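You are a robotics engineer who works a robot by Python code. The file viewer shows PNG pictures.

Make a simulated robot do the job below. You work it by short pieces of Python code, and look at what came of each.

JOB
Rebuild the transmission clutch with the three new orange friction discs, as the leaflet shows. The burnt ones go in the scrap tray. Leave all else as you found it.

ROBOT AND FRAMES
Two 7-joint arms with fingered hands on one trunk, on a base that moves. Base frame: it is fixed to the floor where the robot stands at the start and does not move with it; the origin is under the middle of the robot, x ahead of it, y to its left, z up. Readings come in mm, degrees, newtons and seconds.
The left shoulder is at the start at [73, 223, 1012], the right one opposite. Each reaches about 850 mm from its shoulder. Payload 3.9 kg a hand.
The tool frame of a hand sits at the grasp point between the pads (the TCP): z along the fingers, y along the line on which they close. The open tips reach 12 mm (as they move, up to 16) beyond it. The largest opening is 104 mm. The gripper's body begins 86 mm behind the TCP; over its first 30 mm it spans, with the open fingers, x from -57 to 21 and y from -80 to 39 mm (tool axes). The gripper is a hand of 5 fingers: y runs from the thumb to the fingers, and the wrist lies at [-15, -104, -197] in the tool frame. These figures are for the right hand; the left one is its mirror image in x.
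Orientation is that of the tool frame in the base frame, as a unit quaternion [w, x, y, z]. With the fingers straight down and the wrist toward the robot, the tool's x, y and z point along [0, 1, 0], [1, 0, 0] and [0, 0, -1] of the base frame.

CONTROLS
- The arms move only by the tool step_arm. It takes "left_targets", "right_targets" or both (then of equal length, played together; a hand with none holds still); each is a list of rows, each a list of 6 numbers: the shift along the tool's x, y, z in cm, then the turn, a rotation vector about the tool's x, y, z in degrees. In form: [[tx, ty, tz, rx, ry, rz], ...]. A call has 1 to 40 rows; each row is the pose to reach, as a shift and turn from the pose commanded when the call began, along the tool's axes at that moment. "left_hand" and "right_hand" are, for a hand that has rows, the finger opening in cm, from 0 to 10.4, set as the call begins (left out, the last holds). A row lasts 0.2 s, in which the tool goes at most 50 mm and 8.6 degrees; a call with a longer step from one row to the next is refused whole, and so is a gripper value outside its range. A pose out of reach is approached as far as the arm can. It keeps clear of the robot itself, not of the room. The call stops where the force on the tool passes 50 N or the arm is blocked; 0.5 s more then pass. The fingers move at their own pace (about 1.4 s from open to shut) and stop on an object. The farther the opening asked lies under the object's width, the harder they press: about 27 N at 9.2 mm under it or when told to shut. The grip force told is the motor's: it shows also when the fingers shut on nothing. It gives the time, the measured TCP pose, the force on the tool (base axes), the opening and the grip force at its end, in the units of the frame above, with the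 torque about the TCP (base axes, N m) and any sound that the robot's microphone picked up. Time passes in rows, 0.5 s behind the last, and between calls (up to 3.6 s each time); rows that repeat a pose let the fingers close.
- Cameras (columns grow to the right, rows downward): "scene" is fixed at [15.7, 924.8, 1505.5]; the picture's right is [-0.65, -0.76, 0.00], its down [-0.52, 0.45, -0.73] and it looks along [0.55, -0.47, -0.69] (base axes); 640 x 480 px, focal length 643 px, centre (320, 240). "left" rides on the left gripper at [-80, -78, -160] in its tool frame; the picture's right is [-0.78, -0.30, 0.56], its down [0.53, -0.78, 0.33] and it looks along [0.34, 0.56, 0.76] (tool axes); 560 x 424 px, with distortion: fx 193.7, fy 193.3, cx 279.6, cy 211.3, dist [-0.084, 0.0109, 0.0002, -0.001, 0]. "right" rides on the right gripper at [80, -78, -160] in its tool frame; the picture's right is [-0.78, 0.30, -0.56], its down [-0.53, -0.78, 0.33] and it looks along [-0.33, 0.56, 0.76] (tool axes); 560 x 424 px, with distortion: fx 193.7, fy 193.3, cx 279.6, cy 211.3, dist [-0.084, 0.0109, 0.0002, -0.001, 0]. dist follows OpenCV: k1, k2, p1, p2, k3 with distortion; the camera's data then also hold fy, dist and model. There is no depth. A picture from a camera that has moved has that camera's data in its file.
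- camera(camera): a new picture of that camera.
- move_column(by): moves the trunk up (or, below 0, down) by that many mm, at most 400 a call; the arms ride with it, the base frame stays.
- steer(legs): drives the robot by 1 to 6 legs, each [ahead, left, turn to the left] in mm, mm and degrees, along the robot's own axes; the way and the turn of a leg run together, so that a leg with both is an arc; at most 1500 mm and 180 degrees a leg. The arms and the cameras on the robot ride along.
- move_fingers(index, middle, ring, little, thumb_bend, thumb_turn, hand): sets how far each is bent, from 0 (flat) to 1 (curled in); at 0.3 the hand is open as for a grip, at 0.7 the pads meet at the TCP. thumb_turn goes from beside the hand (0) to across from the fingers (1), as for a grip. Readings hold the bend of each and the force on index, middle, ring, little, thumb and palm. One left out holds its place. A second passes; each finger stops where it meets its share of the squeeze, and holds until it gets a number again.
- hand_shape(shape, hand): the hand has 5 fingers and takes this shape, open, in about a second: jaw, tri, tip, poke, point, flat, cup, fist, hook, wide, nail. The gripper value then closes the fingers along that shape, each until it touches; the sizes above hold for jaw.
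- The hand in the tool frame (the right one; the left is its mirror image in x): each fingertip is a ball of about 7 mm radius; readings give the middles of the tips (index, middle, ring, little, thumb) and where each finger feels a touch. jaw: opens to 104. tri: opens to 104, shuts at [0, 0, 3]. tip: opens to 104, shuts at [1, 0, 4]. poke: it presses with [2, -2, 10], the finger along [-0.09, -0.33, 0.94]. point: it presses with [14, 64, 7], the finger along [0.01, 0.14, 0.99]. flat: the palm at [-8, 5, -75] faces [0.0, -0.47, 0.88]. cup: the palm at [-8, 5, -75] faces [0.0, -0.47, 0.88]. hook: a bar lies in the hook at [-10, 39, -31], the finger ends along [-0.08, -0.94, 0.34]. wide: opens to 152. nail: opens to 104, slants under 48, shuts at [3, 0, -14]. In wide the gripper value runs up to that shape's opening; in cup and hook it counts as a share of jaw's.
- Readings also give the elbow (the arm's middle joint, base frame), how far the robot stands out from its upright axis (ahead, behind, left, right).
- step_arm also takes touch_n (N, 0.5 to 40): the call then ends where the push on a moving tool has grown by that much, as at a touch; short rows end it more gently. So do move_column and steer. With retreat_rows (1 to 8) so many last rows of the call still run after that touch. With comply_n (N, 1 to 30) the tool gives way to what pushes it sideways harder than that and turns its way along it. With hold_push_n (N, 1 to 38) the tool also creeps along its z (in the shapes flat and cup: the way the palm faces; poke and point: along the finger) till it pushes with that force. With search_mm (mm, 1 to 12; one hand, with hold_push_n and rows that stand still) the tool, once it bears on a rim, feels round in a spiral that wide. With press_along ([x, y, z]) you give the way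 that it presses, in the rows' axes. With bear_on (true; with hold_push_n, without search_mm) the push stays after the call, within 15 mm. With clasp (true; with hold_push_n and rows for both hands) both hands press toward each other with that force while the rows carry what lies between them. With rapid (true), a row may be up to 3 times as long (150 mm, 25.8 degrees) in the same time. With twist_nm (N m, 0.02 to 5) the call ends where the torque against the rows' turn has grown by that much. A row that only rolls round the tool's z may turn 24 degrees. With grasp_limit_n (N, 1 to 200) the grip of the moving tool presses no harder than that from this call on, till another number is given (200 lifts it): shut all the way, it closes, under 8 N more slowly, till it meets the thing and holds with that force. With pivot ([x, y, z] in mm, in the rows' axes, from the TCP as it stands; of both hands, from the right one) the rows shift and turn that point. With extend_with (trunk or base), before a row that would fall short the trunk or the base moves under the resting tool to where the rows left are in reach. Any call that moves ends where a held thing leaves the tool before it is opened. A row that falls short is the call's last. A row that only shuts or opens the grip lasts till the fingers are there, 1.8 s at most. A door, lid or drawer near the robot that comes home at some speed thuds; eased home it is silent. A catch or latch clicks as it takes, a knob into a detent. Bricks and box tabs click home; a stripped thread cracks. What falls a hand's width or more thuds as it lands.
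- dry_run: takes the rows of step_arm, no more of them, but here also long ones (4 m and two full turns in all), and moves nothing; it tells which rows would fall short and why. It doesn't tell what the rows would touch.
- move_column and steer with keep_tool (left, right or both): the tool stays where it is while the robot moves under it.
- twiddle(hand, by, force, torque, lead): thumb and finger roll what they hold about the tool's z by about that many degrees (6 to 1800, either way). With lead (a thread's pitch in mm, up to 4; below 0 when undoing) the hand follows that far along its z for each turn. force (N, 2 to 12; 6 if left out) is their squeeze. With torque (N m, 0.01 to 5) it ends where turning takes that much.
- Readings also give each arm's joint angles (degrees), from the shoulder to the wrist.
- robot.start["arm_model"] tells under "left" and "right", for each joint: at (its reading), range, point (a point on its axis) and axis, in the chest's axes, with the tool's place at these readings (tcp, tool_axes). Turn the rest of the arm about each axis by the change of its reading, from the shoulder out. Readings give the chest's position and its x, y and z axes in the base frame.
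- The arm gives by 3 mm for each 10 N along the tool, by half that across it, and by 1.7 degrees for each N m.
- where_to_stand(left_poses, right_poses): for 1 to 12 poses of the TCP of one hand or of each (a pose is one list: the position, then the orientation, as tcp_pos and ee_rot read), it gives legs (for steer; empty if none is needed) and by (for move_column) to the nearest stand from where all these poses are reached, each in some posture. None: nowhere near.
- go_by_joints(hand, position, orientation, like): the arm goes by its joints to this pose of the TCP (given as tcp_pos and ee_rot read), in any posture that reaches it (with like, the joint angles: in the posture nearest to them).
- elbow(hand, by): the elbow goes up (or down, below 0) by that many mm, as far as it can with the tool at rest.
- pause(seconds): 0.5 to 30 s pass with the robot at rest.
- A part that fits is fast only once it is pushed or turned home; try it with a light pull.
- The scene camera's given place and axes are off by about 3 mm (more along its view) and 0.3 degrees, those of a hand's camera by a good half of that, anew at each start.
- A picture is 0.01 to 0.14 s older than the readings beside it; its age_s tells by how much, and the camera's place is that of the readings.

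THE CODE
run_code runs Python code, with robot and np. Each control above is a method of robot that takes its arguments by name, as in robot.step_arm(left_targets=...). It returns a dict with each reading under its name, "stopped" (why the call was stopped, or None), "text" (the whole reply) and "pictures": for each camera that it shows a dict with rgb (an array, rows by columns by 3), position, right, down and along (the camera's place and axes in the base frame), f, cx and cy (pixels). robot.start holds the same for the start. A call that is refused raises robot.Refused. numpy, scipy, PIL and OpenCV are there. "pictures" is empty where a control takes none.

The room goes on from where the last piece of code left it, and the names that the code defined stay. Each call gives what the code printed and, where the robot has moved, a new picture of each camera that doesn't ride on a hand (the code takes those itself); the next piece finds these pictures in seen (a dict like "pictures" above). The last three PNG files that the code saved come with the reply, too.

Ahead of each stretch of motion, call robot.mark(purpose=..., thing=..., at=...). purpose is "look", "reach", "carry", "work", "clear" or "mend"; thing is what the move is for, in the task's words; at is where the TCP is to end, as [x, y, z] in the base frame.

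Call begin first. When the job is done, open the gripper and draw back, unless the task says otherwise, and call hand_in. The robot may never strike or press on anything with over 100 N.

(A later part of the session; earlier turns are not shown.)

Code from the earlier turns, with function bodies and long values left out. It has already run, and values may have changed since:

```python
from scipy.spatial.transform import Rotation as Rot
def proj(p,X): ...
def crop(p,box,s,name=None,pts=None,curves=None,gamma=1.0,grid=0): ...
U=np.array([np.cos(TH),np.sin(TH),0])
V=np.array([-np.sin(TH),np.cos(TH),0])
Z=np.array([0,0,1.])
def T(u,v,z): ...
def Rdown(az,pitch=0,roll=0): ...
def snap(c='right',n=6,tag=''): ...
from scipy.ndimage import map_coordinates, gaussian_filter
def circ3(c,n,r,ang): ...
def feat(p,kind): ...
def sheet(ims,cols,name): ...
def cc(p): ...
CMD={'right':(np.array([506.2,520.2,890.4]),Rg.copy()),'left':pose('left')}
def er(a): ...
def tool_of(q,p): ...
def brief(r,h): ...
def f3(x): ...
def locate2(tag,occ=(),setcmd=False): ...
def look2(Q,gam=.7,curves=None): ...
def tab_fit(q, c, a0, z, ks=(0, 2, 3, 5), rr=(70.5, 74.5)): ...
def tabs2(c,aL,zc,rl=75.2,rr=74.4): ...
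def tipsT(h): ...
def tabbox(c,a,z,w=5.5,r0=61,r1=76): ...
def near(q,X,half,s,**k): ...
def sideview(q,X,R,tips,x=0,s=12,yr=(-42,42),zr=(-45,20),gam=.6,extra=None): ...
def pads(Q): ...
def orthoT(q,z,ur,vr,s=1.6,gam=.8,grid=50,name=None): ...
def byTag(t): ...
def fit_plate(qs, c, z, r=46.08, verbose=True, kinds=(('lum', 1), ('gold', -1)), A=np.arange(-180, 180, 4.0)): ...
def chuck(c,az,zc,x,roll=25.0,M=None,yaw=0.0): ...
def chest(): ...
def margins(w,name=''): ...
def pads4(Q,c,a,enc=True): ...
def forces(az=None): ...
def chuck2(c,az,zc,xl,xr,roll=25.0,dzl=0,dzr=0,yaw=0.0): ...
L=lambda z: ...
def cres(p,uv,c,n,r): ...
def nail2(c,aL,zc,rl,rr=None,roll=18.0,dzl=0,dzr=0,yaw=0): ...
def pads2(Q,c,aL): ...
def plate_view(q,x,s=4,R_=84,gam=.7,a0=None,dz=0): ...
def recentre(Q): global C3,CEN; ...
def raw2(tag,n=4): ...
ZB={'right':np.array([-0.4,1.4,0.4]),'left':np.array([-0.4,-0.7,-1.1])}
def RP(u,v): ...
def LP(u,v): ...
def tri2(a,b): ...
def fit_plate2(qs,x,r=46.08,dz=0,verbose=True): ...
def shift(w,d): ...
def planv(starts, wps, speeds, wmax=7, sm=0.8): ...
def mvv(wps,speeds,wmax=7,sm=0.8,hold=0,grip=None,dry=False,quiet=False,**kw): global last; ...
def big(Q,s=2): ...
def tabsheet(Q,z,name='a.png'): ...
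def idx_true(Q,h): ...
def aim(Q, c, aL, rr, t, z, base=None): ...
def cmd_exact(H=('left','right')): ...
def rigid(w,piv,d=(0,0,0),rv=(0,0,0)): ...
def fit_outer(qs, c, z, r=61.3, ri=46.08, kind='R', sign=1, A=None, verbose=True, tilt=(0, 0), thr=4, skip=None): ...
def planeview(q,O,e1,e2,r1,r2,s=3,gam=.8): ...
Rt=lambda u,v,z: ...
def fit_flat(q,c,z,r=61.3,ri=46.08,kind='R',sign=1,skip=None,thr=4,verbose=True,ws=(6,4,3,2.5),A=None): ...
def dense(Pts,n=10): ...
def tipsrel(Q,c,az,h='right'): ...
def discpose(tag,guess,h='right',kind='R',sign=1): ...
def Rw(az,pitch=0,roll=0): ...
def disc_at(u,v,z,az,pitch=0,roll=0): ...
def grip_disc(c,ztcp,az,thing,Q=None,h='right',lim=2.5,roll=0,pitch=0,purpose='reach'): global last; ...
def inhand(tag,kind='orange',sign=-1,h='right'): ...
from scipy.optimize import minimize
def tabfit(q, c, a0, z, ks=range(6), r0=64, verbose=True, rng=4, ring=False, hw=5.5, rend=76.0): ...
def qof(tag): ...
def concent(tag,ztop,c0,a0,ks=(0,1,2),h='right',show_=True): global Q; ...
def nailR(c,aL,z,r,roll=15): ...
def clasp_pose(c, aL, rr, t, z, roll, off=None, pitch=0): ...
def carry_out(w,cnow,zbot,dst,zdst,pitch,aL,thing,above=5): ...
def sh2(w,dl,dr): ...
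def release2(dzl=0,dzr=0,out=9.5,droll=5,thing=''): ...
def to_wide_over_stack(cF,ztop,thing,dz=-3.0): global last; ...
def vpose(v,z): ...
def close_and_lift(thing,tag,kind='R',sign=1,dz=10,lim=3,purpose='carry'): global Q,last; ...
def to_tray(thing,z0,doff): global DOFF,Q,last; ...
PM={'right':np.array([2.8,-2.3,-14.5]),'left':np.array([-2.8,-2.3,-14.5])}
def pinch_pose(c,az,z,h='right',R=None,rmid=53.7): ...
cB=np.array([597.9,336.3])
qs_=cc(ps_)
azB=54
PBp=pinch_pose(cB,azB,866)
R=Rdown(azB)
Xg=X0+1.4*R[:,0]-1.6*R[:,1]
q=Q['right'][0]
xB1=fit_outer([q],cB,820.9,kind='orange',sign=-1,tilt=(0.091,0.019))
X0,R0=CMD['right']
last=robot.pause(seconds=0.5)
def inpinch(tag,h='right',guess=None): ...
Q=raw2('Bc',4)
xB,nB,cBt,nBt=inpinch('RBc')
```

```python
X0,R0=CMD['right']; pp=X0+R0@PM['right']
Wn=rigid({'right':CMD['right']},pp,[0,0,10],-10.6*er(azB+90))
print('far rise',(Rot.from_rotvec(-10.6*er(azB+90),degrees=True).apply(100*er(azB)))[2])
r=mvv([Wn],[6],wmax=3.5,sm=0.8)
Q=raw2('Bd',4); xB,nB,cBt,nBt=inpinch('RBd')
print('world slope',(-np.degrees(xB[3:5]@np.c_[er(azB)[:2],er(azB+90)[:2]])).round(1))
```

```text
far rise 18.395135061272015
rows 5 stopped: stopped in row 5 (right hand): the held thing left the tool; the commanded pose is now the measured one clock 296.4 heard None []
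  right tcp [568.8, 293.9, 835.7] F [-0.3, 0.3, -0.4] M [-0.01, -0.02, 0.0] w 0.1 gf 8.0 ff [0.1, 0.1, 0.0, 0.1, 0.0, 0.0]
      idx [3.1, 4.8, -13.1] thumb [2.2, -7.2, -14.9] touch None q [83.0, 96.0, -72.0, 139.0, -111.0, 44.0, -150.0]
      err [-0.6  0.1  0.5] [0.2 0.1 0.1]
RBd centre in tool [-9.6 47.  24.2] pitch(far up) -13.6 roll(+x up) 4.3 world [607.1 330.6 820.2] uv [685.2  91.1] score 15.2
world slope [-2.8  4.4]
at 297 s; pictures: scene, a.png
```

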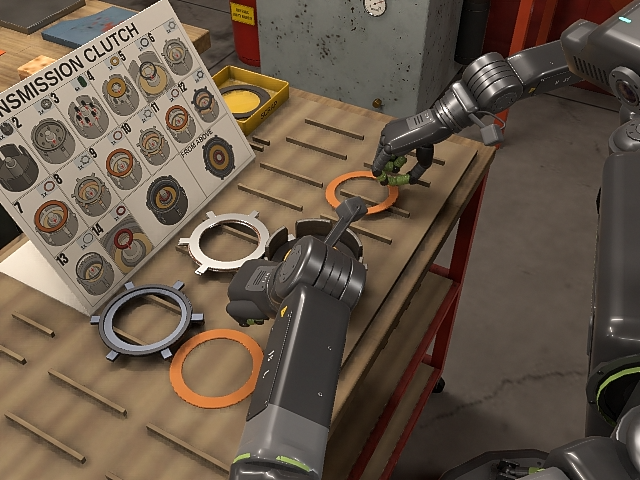

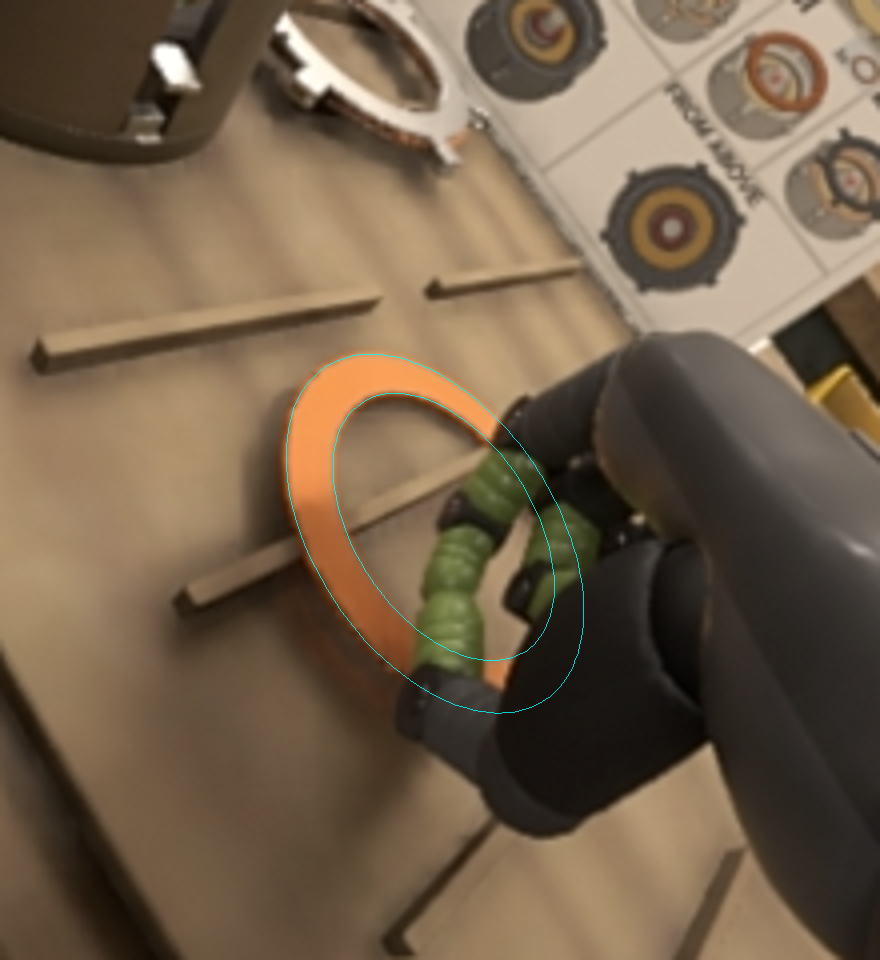

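```python
CMD.update(cmd_exact(('right',)))
ps_=snap('scene',8,'B1'); qs_=cc(ps_)
Q=raw2('Be',4)
xB=fit_outer([Q['right'][0],qs_,Q['left'][0]],xB,820.9,kind='orange',sign=-1,tilt=tuple(xB[3:5]))
xB1=fit_outer([Q['right'][0]],xB,820.9,kind='orange',sign=-1,tilt=tuple(xB[3:5]))
def ztop(x,p): return x[2]-x[3]*(p[0]-x[0])-x[4]*(p[1]-x[1])
for az in (30,36,44,50):
    print(az,[round(ztop(x_,np.r_[x_[:2],0]-r_*er(az)),1) for x_ in (xB,xB1) for r_ in (46,61.3)])
    margins(pinch_pose(xB,az,822),'   ')
print('lowest bottom',[round(x_[2]-4-61.3*np.hypot(*x_[3:5]),1) for x_ in (xB,xB1)])
orthoT(qs_,821,(590,770),(10,190),s=4,grid=20).save('a.png')
```

```text
ring [604.94 329.35 822.03] uv 682.8 90.7 slope deg (far, left) [-5.4  2.2] mad 0.52 [(23, 39), (40, 32), (39, 50)]
ring [607.25 330.78 819.96] uv 685.5 91.2 slope deg (far, left) [-4.7  2.3] mad 0.13 [(23, 39)]
30 [np.float64(826.0), np.float64(827.3), np.float64(823.4), np.float64(824.6)]
    r q[84, 80, -72, 142, -126, 75, -115] err 0.0 margin 2(j4)
36 [np.float64(825.7), np.float64(827.0), np.float64(823.1), np.float64(824.2)]
    r q[84, 83, -72, 140, -122, 69, -124] err 0.0 margin 4(j4)
44 [np.float64(825.3), np.float64(826.4), np.float64(822.7), np.float64(823.6)]
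    r q[83, 86, -72, 138, -117, 62, -136] err 0.0 margin 6(j4)
50 [np.float64(824.9), np.float64(825.9), np.float64(822.4), np.float64(823.2)]
    r q[83, 88, -72, 135, -111, 57, -147] err 0.0 margin 9(j4)
lowest bottom [np.float64(811.8), np.float64(810.3)]
at 297 s; pictures: scene, a.png
```

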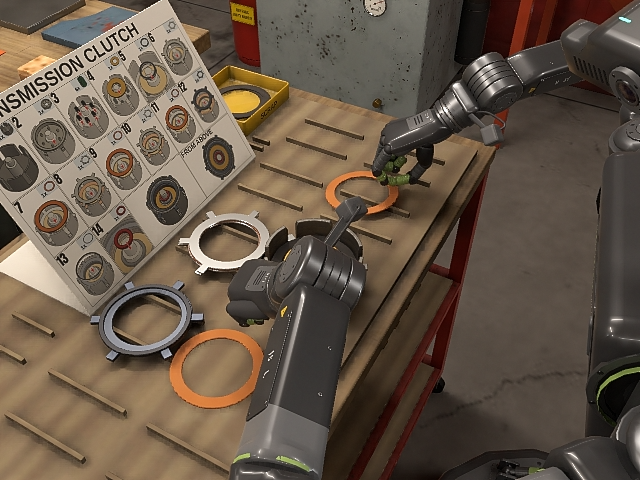

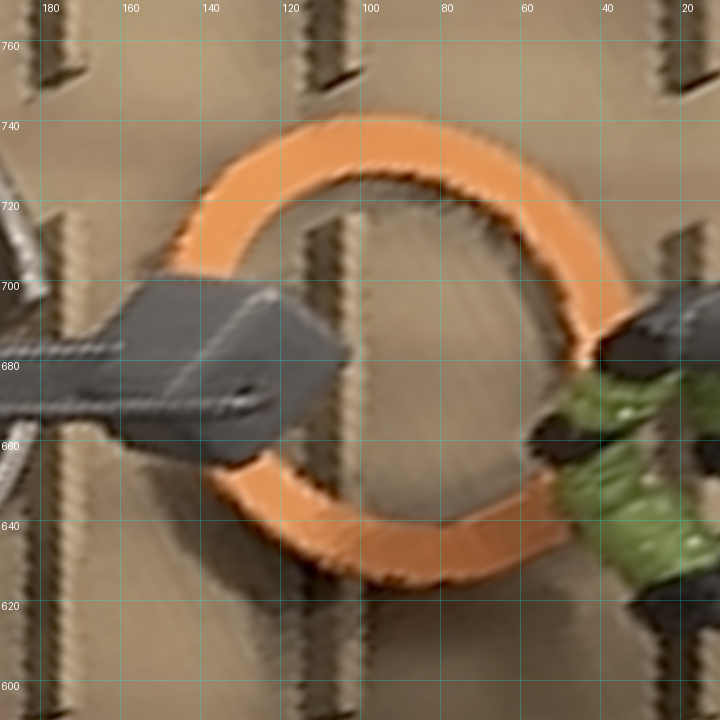

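```python
azB=41; cB=T(684.8,91.1,0)[:2]
PM['right']=np.array([2.8,-1.0,-14.5])
Wa=pinch_pose(cB,azB,842); Wb=pinch_pose(cB,azB,834); Wc_=pinch_pose(cB,azB,822.2)
robot.mark(purpose='mend',thing='second new orange friction disc',at=Wc_['right'][0].round(0).tolist())
r=mvv([Wa,Wb],[8,6],wmax=5,sm=0.6,grip=2.3,grasp_limit_n=200,quiet=True)
Q=raw2('Bf',4); q=Q['right'][0]
xB1=fit_outer([q],xB1,820.9,kind='orange',sign=-1,tilt=tuple(xB1[3:5])); tipsrel(Q,xB1,azB)
X,R=Q['right'][1],Q['right'][2]; t=np.array(last['right_fingertips'])[[0,4]]; mid=X+R@t.mean(0)
e=(np.r_[xB1[:2],0]-53.7*er(azB)-mid)*[1,1,0]; print('correction',e.round(1))
if np.linalg.norm(e)<5:
    Wc_={'right':(Wc_['right'][0]+0.8*e,Wc_['right'][1])}
    r=mvv([Wc_],[4],sm=0.5)
    if np.linalg.norm(last['right_contact_force'])<4:
        last=robot.step_arm(right_targets=[[0,0,0,0,0,0]],right_hand=0.0,grasp_limit_n=12); brief(last,'right'); print(last['clock'],last['stopped'])
Q=raw2('Bg',4); xB2,nB,cBt,nBt=inpinch('RBg',guess=-5); tipsrel(Q,xB2,azB)
```

```text
rows 6 stopped: None clock 298.2 heard None []
      err [ 0.1 -2.1 -0.3] [0.3 0.1 0.1]
ring [606.48 329.58 823.12] uv 684.3 90.3 slope deg (far, left) [-5.   1.7] mad 0.11 [(28, 48)]
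cam tcp [569.  293.6 821.2] tips [[0.0, -33.1, 833.9], [-12.0, -56.8, 868.5], [-27.3, -59.0, 876.0], [-39.0, -60.1, 882.7], [-0.8, -71.1, 835.6]]
correction [-1.4 -0.7 -0. ]
rows 4 stopped: None clock 299.5 heard None []
  right tcp [567.2, 294.1, 808.6] F [-0.4, 0.0, 0.8] M [0.0, -0.02, 0.0] w 22.5 gf 0.1 ff [0.0, 0.0, 0.1, 0.0, 0.1, 0.1]
      idx [2.6, 18.8, -12.7] thumb [1.8, -19.2, -14.4] touch None q [82.0, 86.0, -70.0, 139.0, -118.0, 64.0, -132.0]
      err [-0.4  0.9  0.9] [0.3 0.  0.1]
  right tcp [566.9, 293.8, 808.2] F [0.17, -0.22, -0.09] M [-0.02, 0.01, -0.01] w 5.0 gf 12.2 ff [0.0, 0.1, 0.0, 0.1, 0.0, 0.0]
      idx [5.0, 4.1, -16.5] thumb [2.6, -8.7, -18.3] touch None q [82.0, 86.0, -70.0, 139.0, -118.0, 63.0, -132.0]
301.1 None
RBg centre in tool [  1.8  52.7 -17.6] pitch(far up) -10.2 roll(+x up) -0.6 world [605.7 329.8 826. ] uv [683.7  90.8] score 20.4
cam tcp [567.2 293.9 808.2] tips [[3.1, -48.6, 824.8], [-10.2, -56.5, 862.1], [-26.5, -59.4, 869.9], [-37.9, -59.4, 874.2], [0.7, -61.4, 826.5]]
at 301 s; pictures: scene, a.png
```

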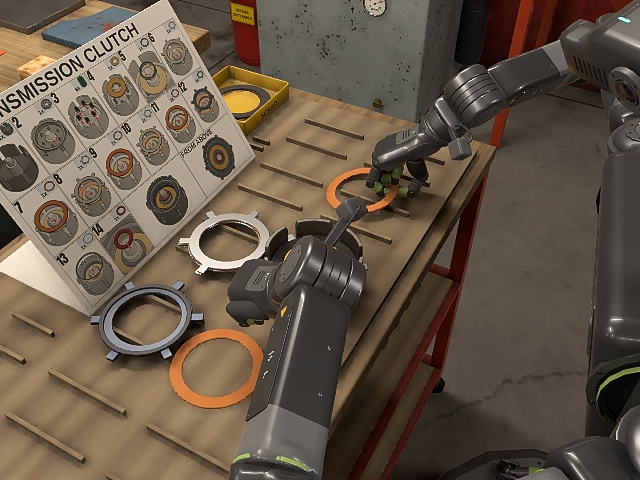

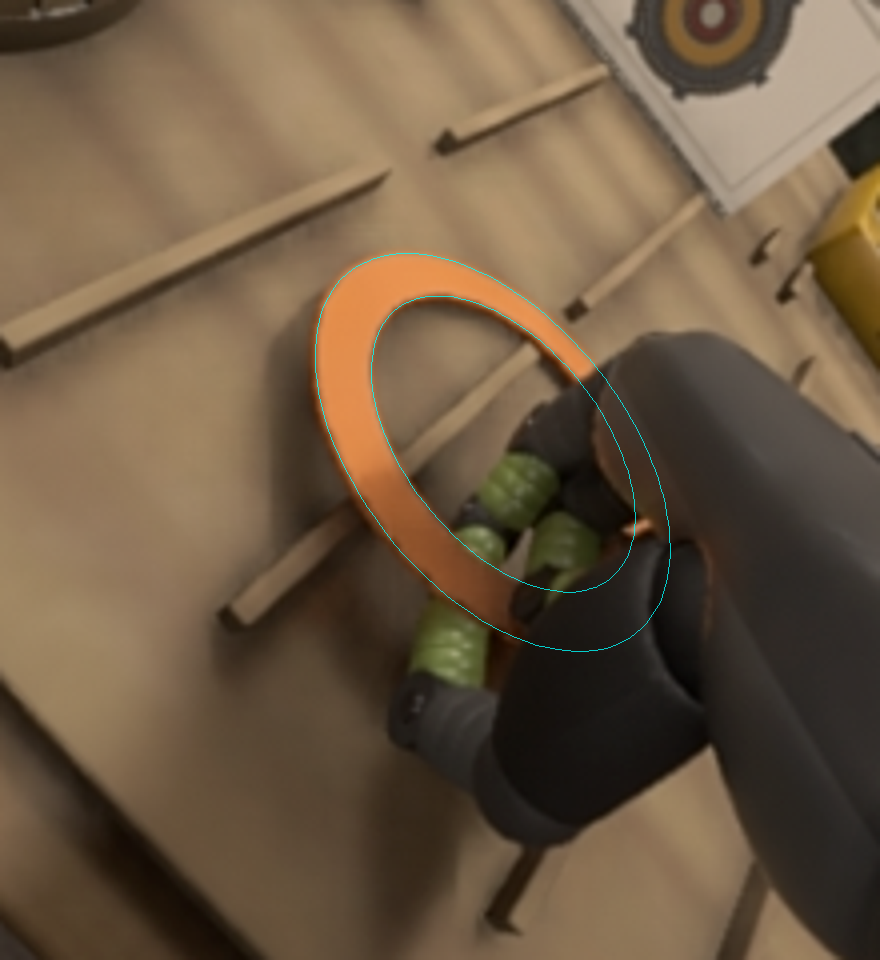

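```python
X0,R0=CMD['right']
robot.mark(purpose='carry',thing='second new orange friction disc',at=(X0+25*Z).round(0).tolist())
r=mvv([{'right':(X0+25*Z,R0)}],[6],sm=0.8)
Q=raw2('Bh',4)
def inloop(tag,h='right',pits=(-5,-10,-15,-20,-26,-33,-40,-50),show_=True):
    p=byTag(tag); q=dict(cc(p)); q['position']=q['position']+ZB[h]; X,R=tool_of(q,p); best=None; fo=feat(q,'orange'); An=np.arange(0,360,5.)
    def sc(c,n):
        P=proj(q,circ3(c,n,53.7,An)); s=np.clip(map_coordinates(fo,P[:,::-1].T,order=1)-20,0,25).mean()
        P=proj(q,np.r_[circ3(c,n,43,An),circ3(c,n,64.5,An)]); return s-np.clip(map_coordinates(fo,P[:,::-1].T,order=1)-30,0,25).mean()
    cand=[]
    for pit in pits:
        for rol in (-15,-8,0,8,15):
            for yaw in (-12,-6,0,6,12):
                for dy in (-4,0,4,8):
                    Rp=R@Rot.from_euler('zxy',[yaw,-pit,rol],degrees=True).as_matrix(); c=X+R@(PM[h]+[0,dy,-11])+Rp@[0,53.7,0]; n=-Rp[:,2]
                    cand.append((sc(c,n),c,n))
    cand.sort(key=lambda t:-t[0])
    for s,c,n in cand[:4]:
        try: x=fit_outer([q],c,c[2],kind='orange',sign=-1,verbose=False,tilt=tuple(n[:2]/n[2]))
        except Exception: continue
        n=np.r_[x[3:5],1]; n/=np.linalg.norm(n); s=sc(x[:3],n)
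        if best is None or s>best[0]: best=(s,x,n)
    s,x,n=best; c=R.T@(x[:3]-X); nt=R.T@n
    print(tag,'centre in tool',c.round(1),'pitch(far up) %.1f roll(+x up) %.1f'%(np.degrees(np.arctan2(-nt[1],-nt[2])),np.degrees(np.arctan2(-nt[0],-nt[2]))),'world',x[:3].round(1),'uv',(x[:2]@np.c_[U[:2],V[:2]]).round(1),'lowest bottom %.1f'%(x[2]-61.3*np.hypot(*n[:2])-4*n[2]),'score %.1f'%s)
    if show_: crop(q,(170,90,390,330),4,'a.png',gamma=.9,curves=[(circ3(x[:3],n,r_,np.arange(0,361,3.)),(0,255,255,200)) for r_ in (46.08,61.3)])
    return x,n,c,nt
xB2,nB,cBt,nBt=inloop('RBh')
near(Q['left'][0],xB2[:3],60,7,gamma=.8).save('b.png')
```

```text
rows 6 stopped: stopped in row 6 (right hand): the held thing left the tool; the commanded pose is now the measured one clock 302.6 heard None []
  right tcp [566.2, 293.2, 825.3] F [-0.5, -1.6, -0.4] M [0.01, 0.03, -0.03] w 0.1 gf 12.1 ff [0.1, 0.0, 0.0, 0.0, 0.0, 0.1]
      idx [4.3, 3.7, -12.5] thumb [2.2, -6.4, -15.4] touch None q [84.0, 86.0, -68.0, 139.0, -114.0, 66.0, -133.0]
      err [-0.1  1.1  0.3] [0.2 0.2 0.1]
RBh centre in tool [ 1.7 51.6 -8.1] pitch(far up) -18.1 roll(+x up) -2.0 world [603.8 327.6 833.4] uv [681.1  89.5] lowest bottom 810.5 score 11.6
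at 303 s; pictures: scene, a.png, b.png
```

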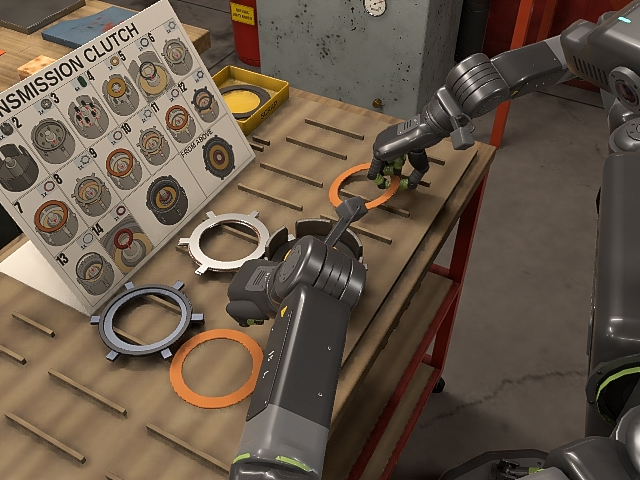

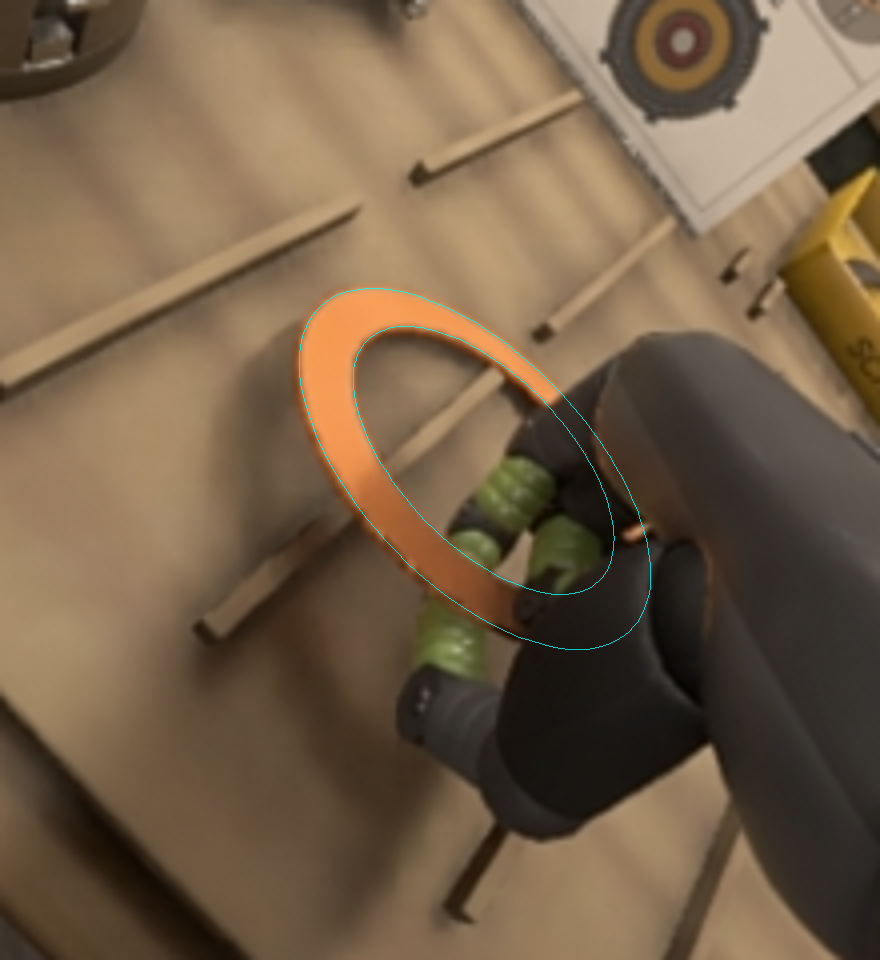

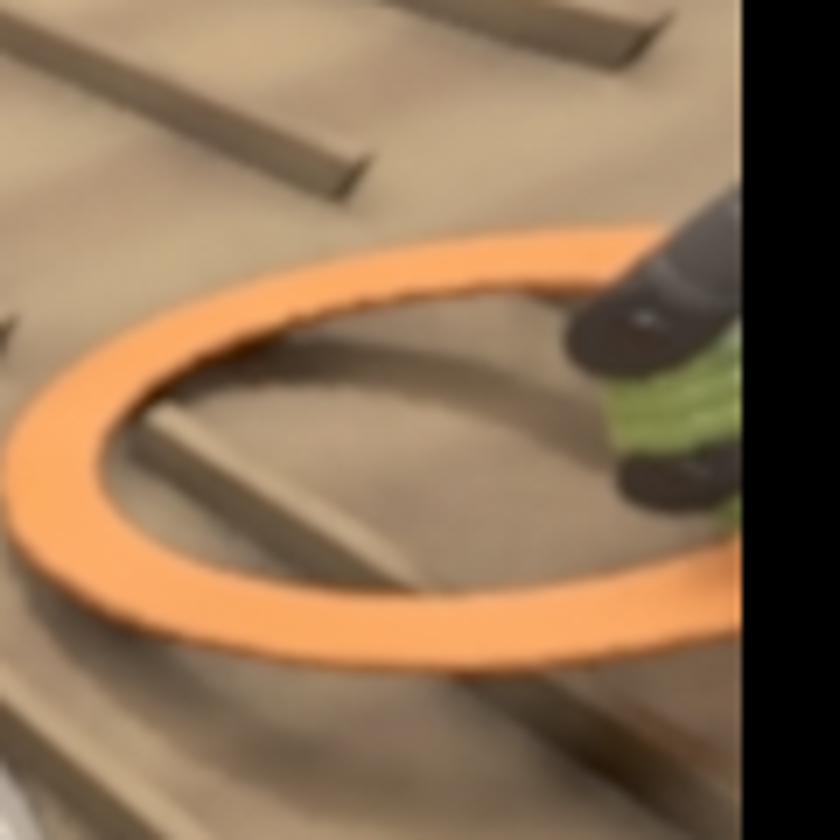

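```python
CMD.update(cmd_exact(('right',)))
X0,R0=CMD['right']
arc=[{'right':(X0+112*(np.sin(np.radians(t))-np.sin(np.radians(18)))*Z+112*(np.cos(np.radians(18))-np.cos(np.radians(t)))*er(azB),R0)} for t in (26,34,42)]
robot.mark(purpose='carry',thing='second new orange friction disc',at=arc[-1]['right'][0].round(0).tolist())
r=mvv(arc,8,sm=0.8)
Q=raw2('Bi',4)
xB2,nB,cBt,nBt=inloop('RBi')
near(Q['left'][0],xB2[:3],60,7,gamma=.8).save('b.png')
```

```text
rows 8 stopped: None clock 304.6 heard None []
  right tcp [584.3, 307.4, 865.7] F [-1.0, 0.6, -1.2] M [0.04, -0.01, 0.0] w 0.1 gf 12.0 ff [0.1, 0.0, 0.0, 0.0, 0.1, 0.1]
      idx [4.3, 3.7, -12.5] thumb [2.2, -6.4, -15.4] touch None q [88.0, 81.0, -63.0, 134.0, -108.0, 73.0, -136.0]
      err [ 0.  -1.1 -0.6] [ 0.1 -0.  -0.1]
RBi centre in tool [  41.6  -62.4 -179.5] pitch(far up) -58.1 roll(+x up) -52.2 world [ 510.6  296.9 1045.7] uv [583.1  94.2] lowest bottom 988.9 score 3.6
at 305 s; pictures: scene, a.png, b.png
```

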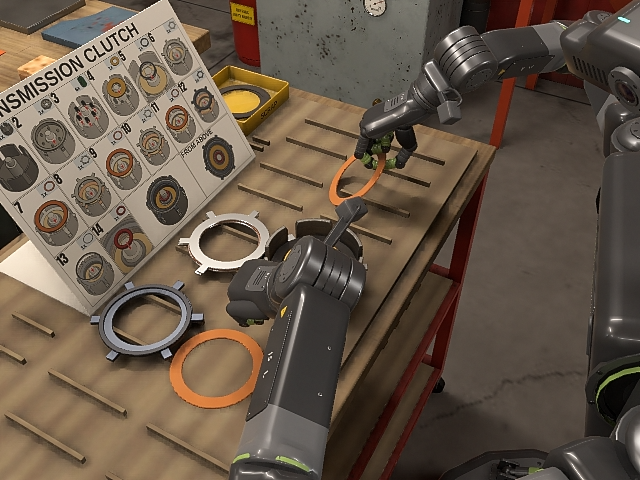

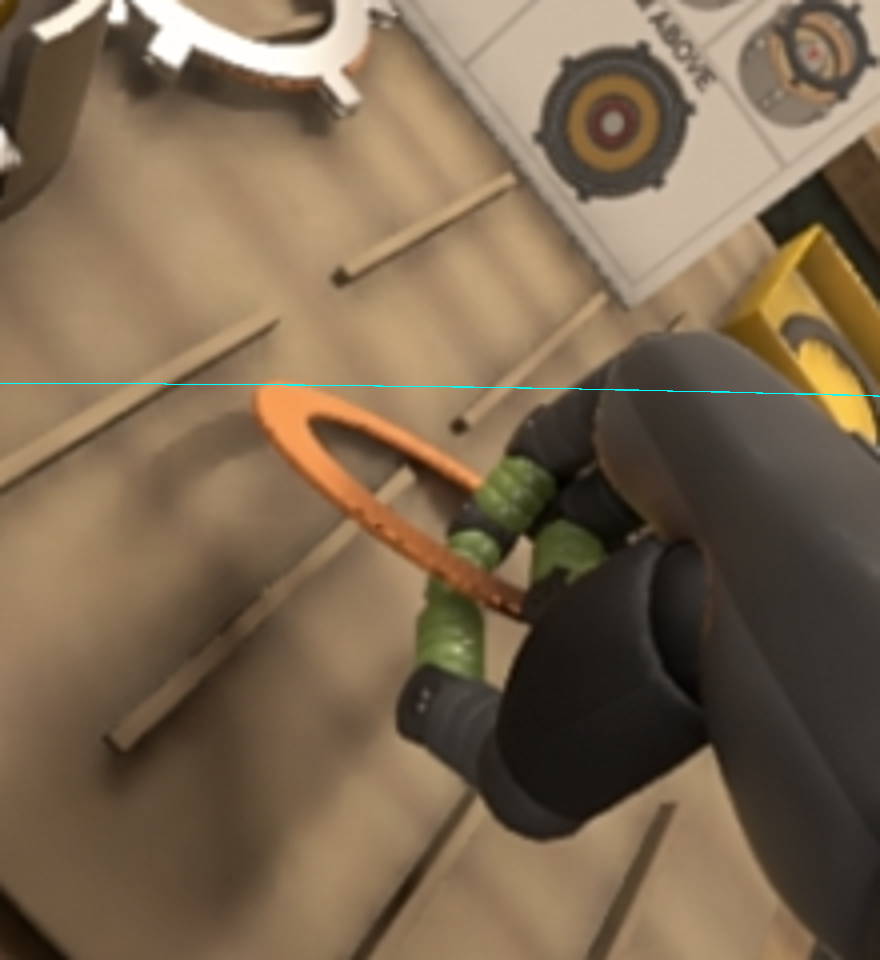

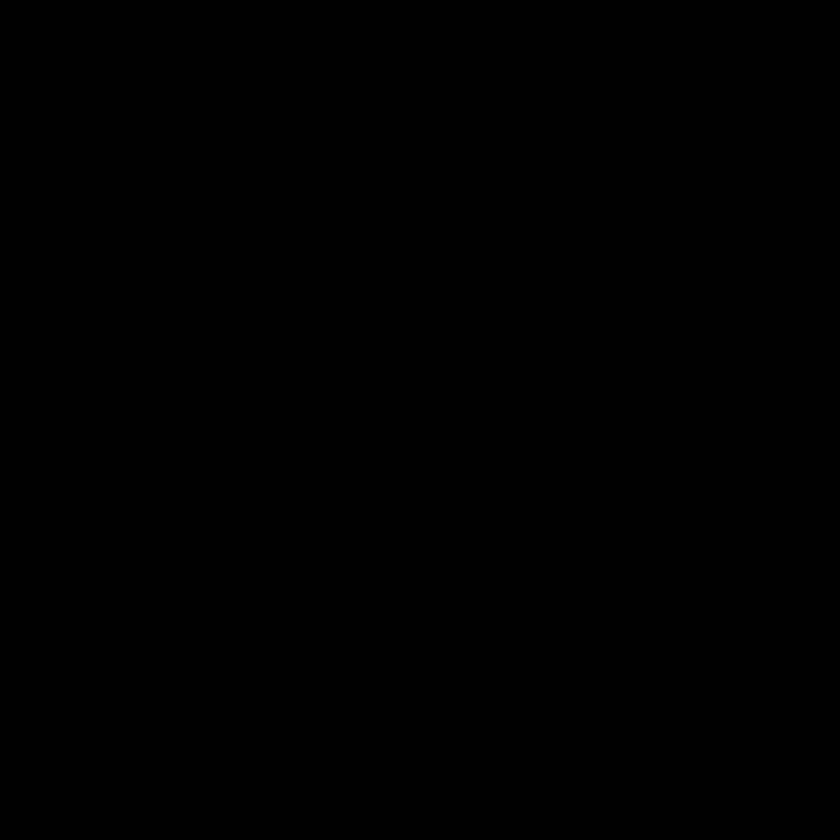

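```python
X0,R0=CMD['right']
def arcp(t,t0=42): return 112*(np.sin(np.radians(t))-np.sin(np.radians(t0)))*Z+112*(np.cos(np.radians(t0))-np.cos(np.radians(t)))*er(azB)
arc=[{'right':(X0+arcp(55),R0)},{'right':(X0+arcp(68),R0)},{'right':(X0+arcp(80)+8*Z,R0)},{'right':(X0+arcp(88)+34*Z,R0)}]
robot.mark(purpose='carry',thing='second new orange friction disc',at=arc[-1]['right'][0].round(0).tolist())
r=mvv(arc,14,sm=1.0)
Q=raw2('Bj',4); ps_=snap('scene',4,'Bj')
def ringfit3(qs,c0s,n0s,thr=25):
    # pose of an orange ring from its silhouette in several views
    An=np.arange(0,360,4.); fs=[gaussian_filter(np.clip((feat(q,'orange')-thr)/25,0,1),0.8) for q in qs]
    def nvec(a,b): return np.array([np.cos(b)*np.cos(a),np.cos(b)*np.sin(a),np.sin(b)])
    pix=[]
    for q,f in zip(qs,fs):
        yy,xx=np.nonzero(f>0.6); u0,v0=proj(q,np.array([c0s[0]]))[0]; rad=q['f']*95/np.linalg.norm(q['position']-c0s[0]); k=np.hypot(xx-u0,yy-v0)<rad
        pix.append(np.c_[xx[k],yy[k]][::max(1,k.sum()//500)])
    from scipy.spatial import cKDTree
    def cost(x):
        c=x[:3]; n=nvec(x[3],x[4]); s=0
        e1=np.cross(n,[0.3,0.5,0.81]); e1/=np.linalg.norm(e1); e2=np.cross(n,e1); A=np.radians(np.arange(0,360,2.))
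        ring=lambda r_,d:c+d*n+r_*(np.cos(A)[:,None]*e1+np.sin(A)[:,None]*e2)
        S=np.concatenate([ring(r_,d) for r_ in (46.6,50,53.7,57.3,60.8) for d in (-1.5,1.5)])
        for q,f,px in zip(qs,fs,pix):
            uv=proj(q,S); s+=0.7*(1-map_coordinates(f,uv[:,::-1].T,order=1)).mean()
            if len(px): s+=np.minimum(cKDTree(uv).query(px)[0],6).mean()/2
        return s
    cand=sorted([(cost(np.r_[c,np.arctan2(n[1],n[0]),np.arcsin(n[2])]),tuple(np.r_[c,np.arctan2(n[1],n[0]),np.arcsin(n[2])])) for c,n in zip(c0s,n0s)])
    best=min((minimize(cost,np.array(x),method='Nelder-Mead',options=dict(initial_simplex=np.array(x)+np.r_[np.zeros((1,5)),np.diag([3,3,3,.08,.08])],xatol=.02,fatol=1e-4,maxfev=700)) for _,x in cand[:2]),key=lambda s:s.fun)
    x=best.x; return x[:3],nvec(x[3],x[4]),best.fun
def hang(tag,h='right',pits=range(10,101,10),usescene=True):
    qh=qof(('R' if h=='right' else 'L')+tag); p=byTag(qh['tag']); X,R=tool_of(qh,p); c0s=[];n0s=[]
    for pit in pits:
        for yaw in (-25,-12,0,12,25):
            Rp=R@Rot.from_euler('xz',[-(-pit),yaw],degrees=True).as_matrix(); c0s.append(X+R@(PM[h]+[0,0,-8])+Rp@[0,47,0]); n0s.append(-Rp[:,2])
    qs=[qh]+([qof(tag)] if usescene else [])
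    c,n,f=ringfit3(qs,c0s,n0s)
    if n@(-R[:,2]+R[:,1])<0: n=-n
    d=-Z-n*(-Z@n); d/=np.linalg.norm(d); low=c+61.3*d-2*n
    print('mid-plane centre',c.round(1),'uv',(c[:2]@np.c_[U[:2],V[:2]]).round(1),'in tool',(R.T@(c-X)).round(1),'incline %.1f facing az %.1f'%(np.degrees(np.arccos(n[2])),np.degrees(np.arctan2(n[1],n[0]))),'low edge uvz',np.round([low@U,low@V,low[2]],1),'cost %.2f'%f)
    cur=[(circ3(c,n,r_,np.arange(0,361,3.)),(0,255,255,200)) for r_ in (46.08,61.3)]
    sheet([near(q,c,75,4,curves=cur) for q in (qh,qof(tag))],2,'a.png')
    return c,n,low
cH,nH,low=hang('Bj')
```

```text
rows 10 stopped: None clock 306.9 heard None []
  right tcp [644.7, 360.2, 937.0] F [-0.1, 0.5, -0.1] M [0.01, 0.01, 0.02] w 0.1 gf 12.2 ff [0.0, 0.1, 0.0, 0.0, 0.0, 0.0]
      idx [4.3, 3.7, -12.5] thumb [2.2, -6.4, -15.4] touch None q [98.0, 64.0, -60.0, 116.0, -104.0, 85.0, -142.0]
      err [ 0.6 -0.3 -0.3] [ 0.1 -0.  -0.1]
mid-plane centre [646.8 368.  912. ] uv [735.7 111.7] in tool [ 2.9  6.2 24.5] incline 89.1 facing az 7.3 low edge uvz [734.7 112.  850.7] cost 1.58
at 307 s; pictures: scene, a.png
```

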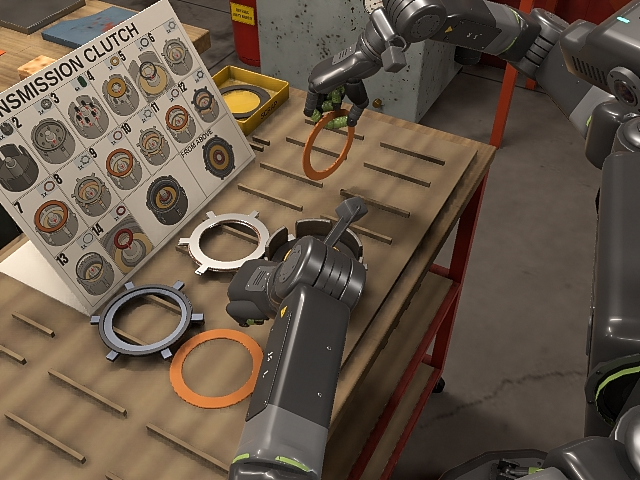

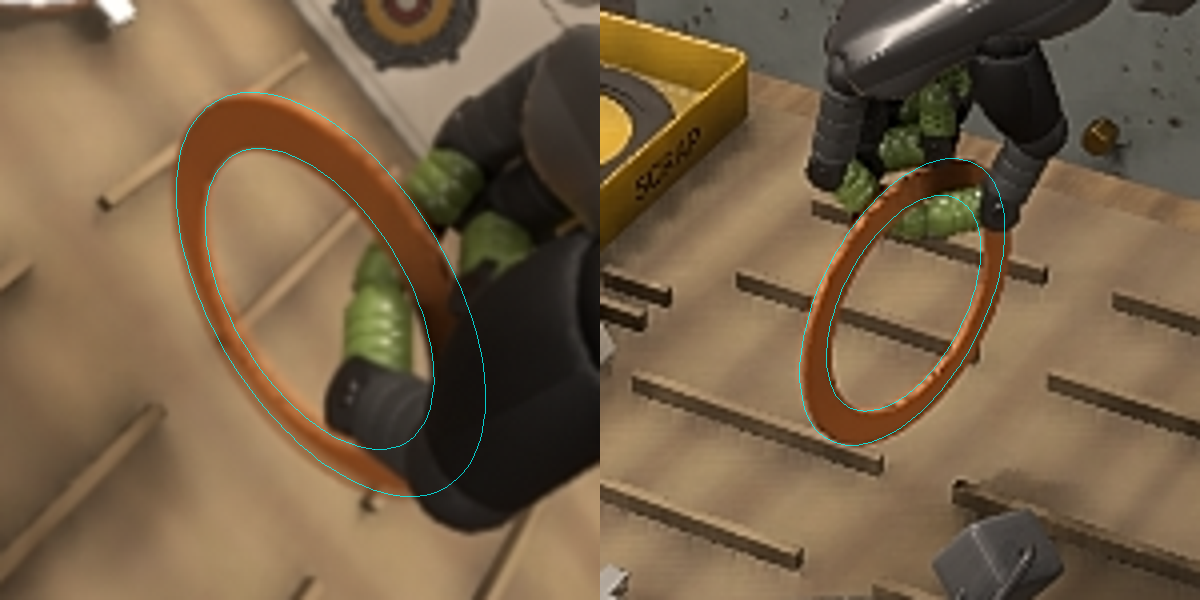

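```python
Q=raw2('Bk',3); ps_=snap('scene',3,'Bk')
cH,nH,low=hang('Bk',pits=(80,90))
print(Q['right'][1],CMD['right'][0])
qs_=cc(snap('scene',6,'rails')); orthoT(qs_,821.6,(730,900),(60,220),s=4,grid=10).save('b.png')
```

```text
mid-plane centre [646.  367.5 913.3] uv [734.8 111.6] in tool [ 3.1  5.2 23.2] incline 89.7 facing az 7.5 low edge uvz [733.1 112.  852. ] cost 0.88
[644.13 361.65 936.5 ] [644.14 360.52 937.32]
at 307 s; pictures: a.png, b.png
```

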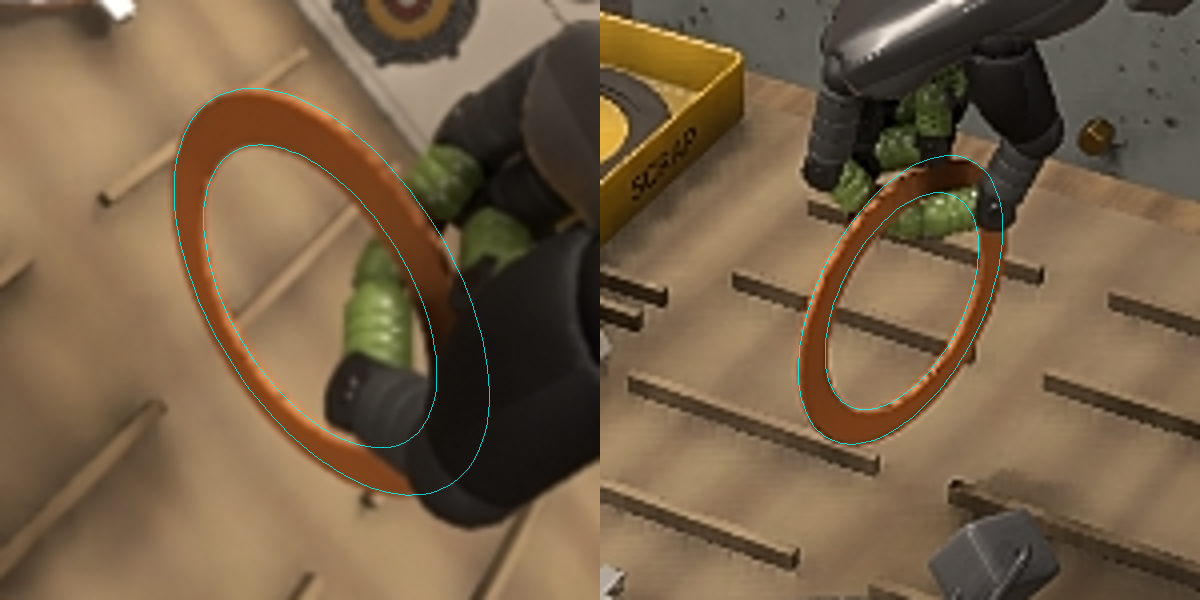

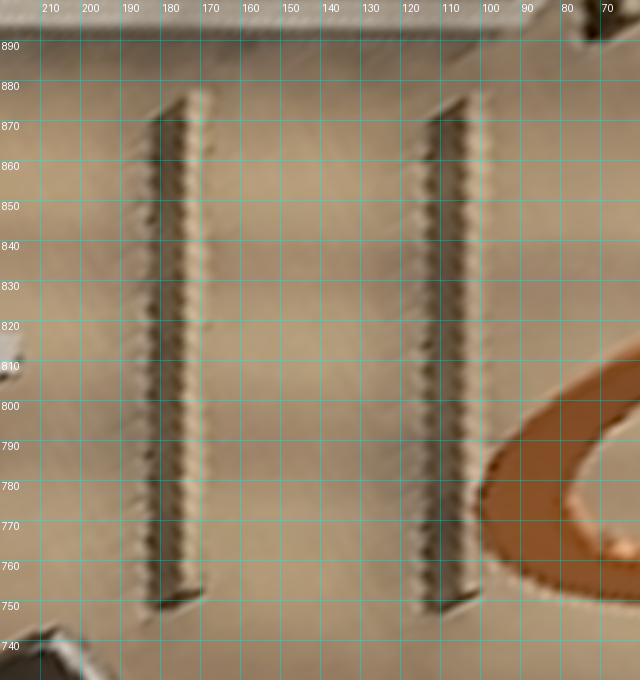

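```python
X,R=Q['right'][1],Q['right'][2]
Htool=R.T@(cH+46*Z-X); print(Htool.round(1))
def Hpose(u,v,z,az,h='right'):
    R=Rdown(az); return {h:(T(u,v,z)-R@Htool,R)}
u0,v0=853,137.5
LAY=[Hpose(840,135,945,54),Hpose(u0,v0,932,54.5),Hpose(u0,v0,921,54.5)]
sp=[26,12,7]
for t in (84,72,60,48,36,24,13):
    LAY.append(Hpose(u0-96.8*np.cos(np.radians(t)),v0,821.6+96.8*np.sin(np.radians(t)),35+19.5*(t/84))); sp.append(8 if t==84 else 14)
robot.mark(purpose='carry',thing='second new orange friction disc',at=LAY[-1]['right'][0].round(0).tolist())
r=mvv(LAY,sp,sm=0.9)
Q=raw2('Bl',3); ps_=snap('scene',3,'Bl')
cH,nH,low=hang('Bl',pits=(5,13,20,30))
```

```text
[  3.3   5.3 -22.8]
rows 20 stopped: None clock 311.6 heard None []
  right tcp [656.2, 395.1, 818.7] F [0.5, 0.2, 0.2] M [0.01, 0.03, -0.01] w 0.1 gf 12.0 ff [0.0, 0.0, 0.1, 0.0, 0.0, 0.0]
      idx [4.3, 3.7, -12.5] thumb [2.2, -6.4, -15.4] touch None q [84.0, 60.0, -67.0, 116.0, -122.0, 74.0, -133.0]
      err [-0.7  0.7 -1.9] [ 0.1 -0.1  0. ]
mid-plane centre [698.8 417.2 835. ] uv [801.9 139.1] in tool [ -8.6  47.2 -15.4] incline 11.4 facing az 17.3 low edge uvz [861.4 135.2 820.9] cost 1.21
at 312 s; pictures: scene, a.png
```

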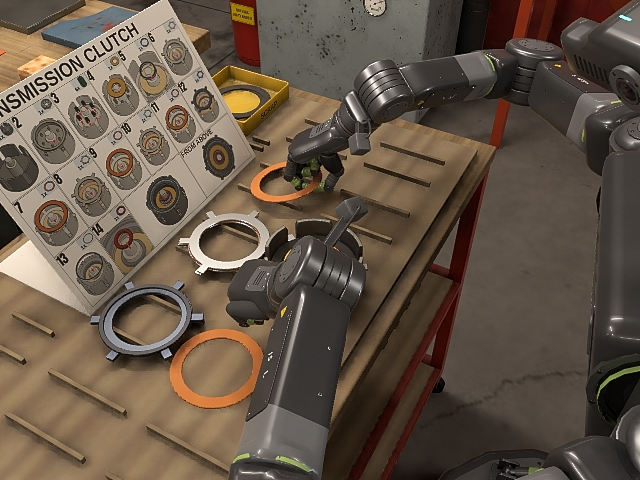

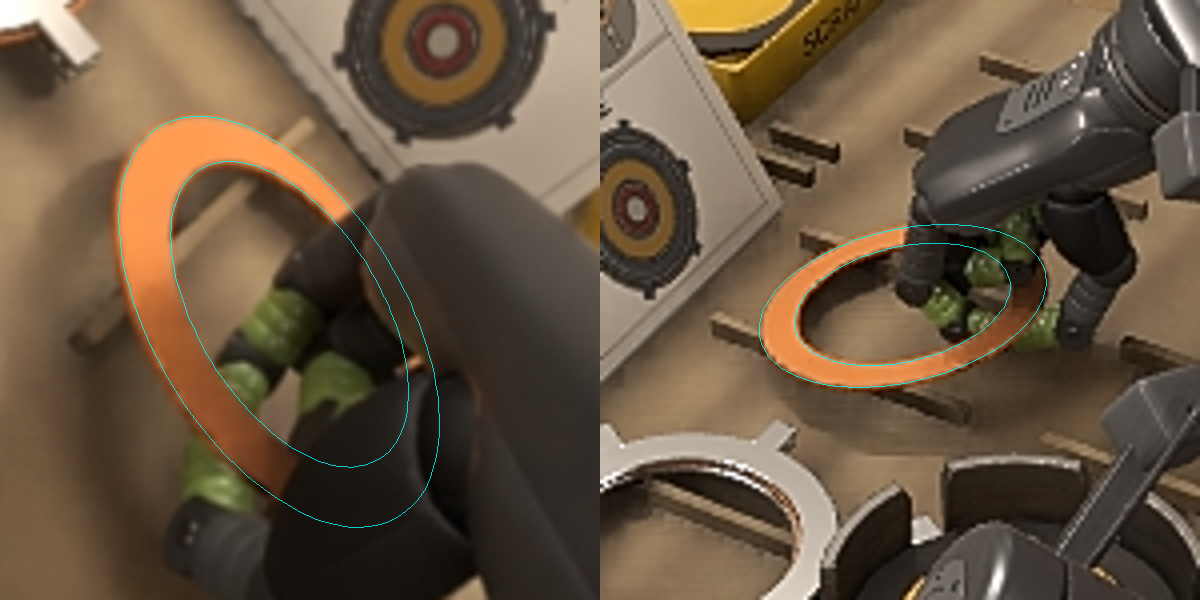

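```python
X0,R0=CMD['right']
robot.mark(purpose='carry',thing='second new orange friction disc',at=np.r_[X0[:2],808].round(0).tolist())
r=mvv([{'right':(np.r_[X0[:2]-2.0*U[:2],808.5],R0)}],[6],sm=0.5,quiet=True); print(last['right_contact_force'])
robot.mark(purpose='clear',thing='second new orange friction disc',at=np.r_[X0[:2],840].round(0).tolist())
last=robot.step_arm(right_targets=[[0,0,0,0,0,0]],right_hand=3.6,grasp_limit_n=200); brief(last,'right'); print(last['stopped'],last['clock'])
Q=raw2('Bm',3); q=Q['right'][0]
cB=fit_flat(q,T(801,139,0),825.6,kind='orange',sign=-1,ws=(8,6,4,3,2.5)); xx=fit_outer([q],cB,825.6,kind='orange',sign=-1); tipsrel(Q,cB,35)
crop(q,(170,90,390,330),4,'a.png',gamma=.9)
```

```text
rows 4 stopped: None clock 312.7 heard None []
      err [-0.8 -0.1 -0.3] [ 0.1 -0.1  0. ]
[-0.1, -0.2, -0.1]
  right tcp [654.3, 393.7, 808.4] F [0.15, 0.01, -0.17] M [0.0, -0.02, 0.0] w 35.8 gf 0.0 ff [0.1, 0.1, 0.0, 0.0, 0.0, 0.1]
      idx [1.5, 24.7, -14.1] thumb [1.2, -25.7, -14.9] touch None q [83.0, 60.0, -67.0, 116.0, -123.0, 73.0, -133.0]
None 314.0
RBm flat ring [697.34 416.34] uv 800.2 138.8 mad 0.11 21 40
ring [696.93 416.17 826.19] uv 799.8 138.8 slope deg (far, left) [-0.  -0.3] mad 0.11 [(21, 40)]
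cam tcp [654.3 394.3 807.6] tips [[9.4, -23.3, 821.8], [-2.4, -51.7, 854.9], [-18.9, -53.7, 863.4], [-30.3, -54.2, 869.4], [6.5, -73.6, 822.3]]
at 314 s; pictures: scene, a.png
```

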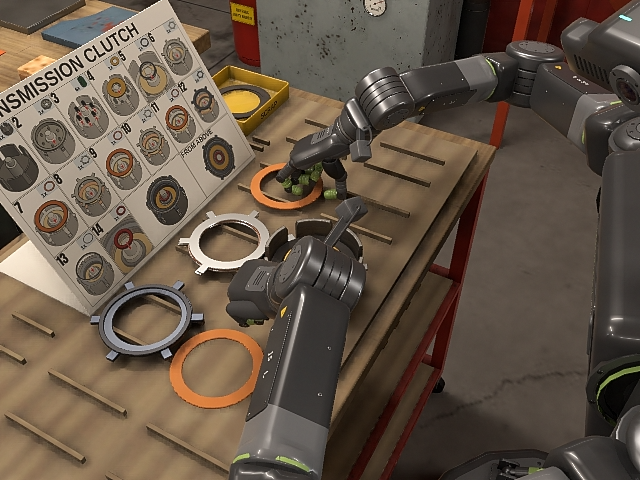

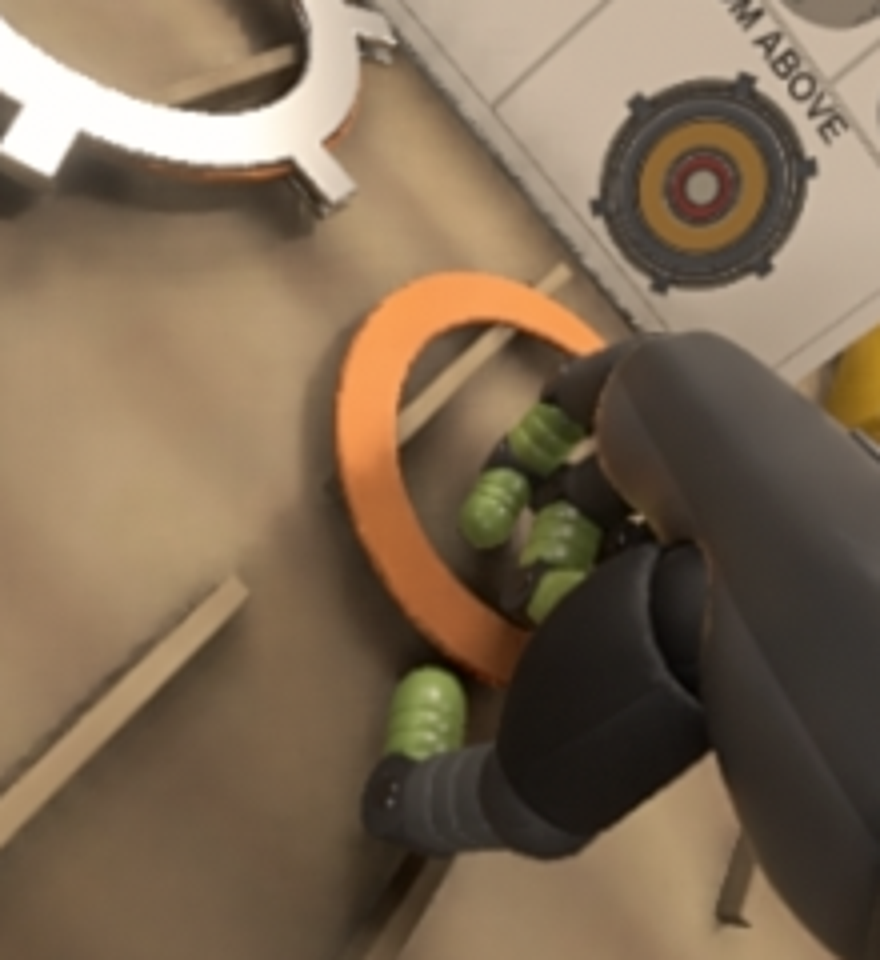

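```python
X0,R0=CMD['right']; R=Rw(26,-0.3,0); DOFF=np.array([-2.2,0.3,0.])
Xg=np.r_[cB[:2],821.0]-R@DOFF
robot.mark(purpose='reach',thing='second new orange friction disc',at=Xg.round(0).tolist())
r=mvv([{'right':(X0+22*Z,R0)},{'right':(Xg+29*Z,R)}],[12,20],sm=0.8,quiet=True)
last=robot.hand_shape(shape='wide',hand='right')
r=mvv([{'right':(Xg+10*Z,R)},{'right':(Xg,R)}],[8,5],sm=0.6,grip=13.0,grasp_limit_n=200)
Q=raw2('Bn',3); cq=fit_flat(Q['right'][0],cB,825.6,kind='orange',sign=-1); tipsrel(Q,cq,26)
```

```text
rows 7 stopped: None clock 315.8 heard None []
      err [-0.6 -0.4  0.1] [-0.   0.2 -0. ]
rows 6 stopped: None clock 318.3 heard None []
  right tcp [695.7, 417.3, 820.8] F [0.5, -0.8, -0.4] M [-0.03, 0.0, 0.02] w 130.5 gf 0.0 ff [0.0, 0.0, 0.0, 0.0, 0.0, 0.0]
      idx [5.9, 70.9, -4.9] thumb [0.3, -72.5, -5.4] touch None q [88.0, 53.0, -70.0, 107.0, -126.0, 79.0, -124.0]
      err [-0.4 -0.9 -0.2] [0.1 0.1 0.1]
RBn flat ring [698.64 416.71] uv 801.6 138.7 mad 0.24 30 45
cam tcp [695.8 418.7 822.2] tips [[9.0, 69.2, 827.4], [-7.7, 70.5, 826.0], [-23.7, 71.9, 830.2], [-40.1, 67.0, 851.3], [3.1, -74.2, 827.4]]
at 318 s; pictures: scene
```

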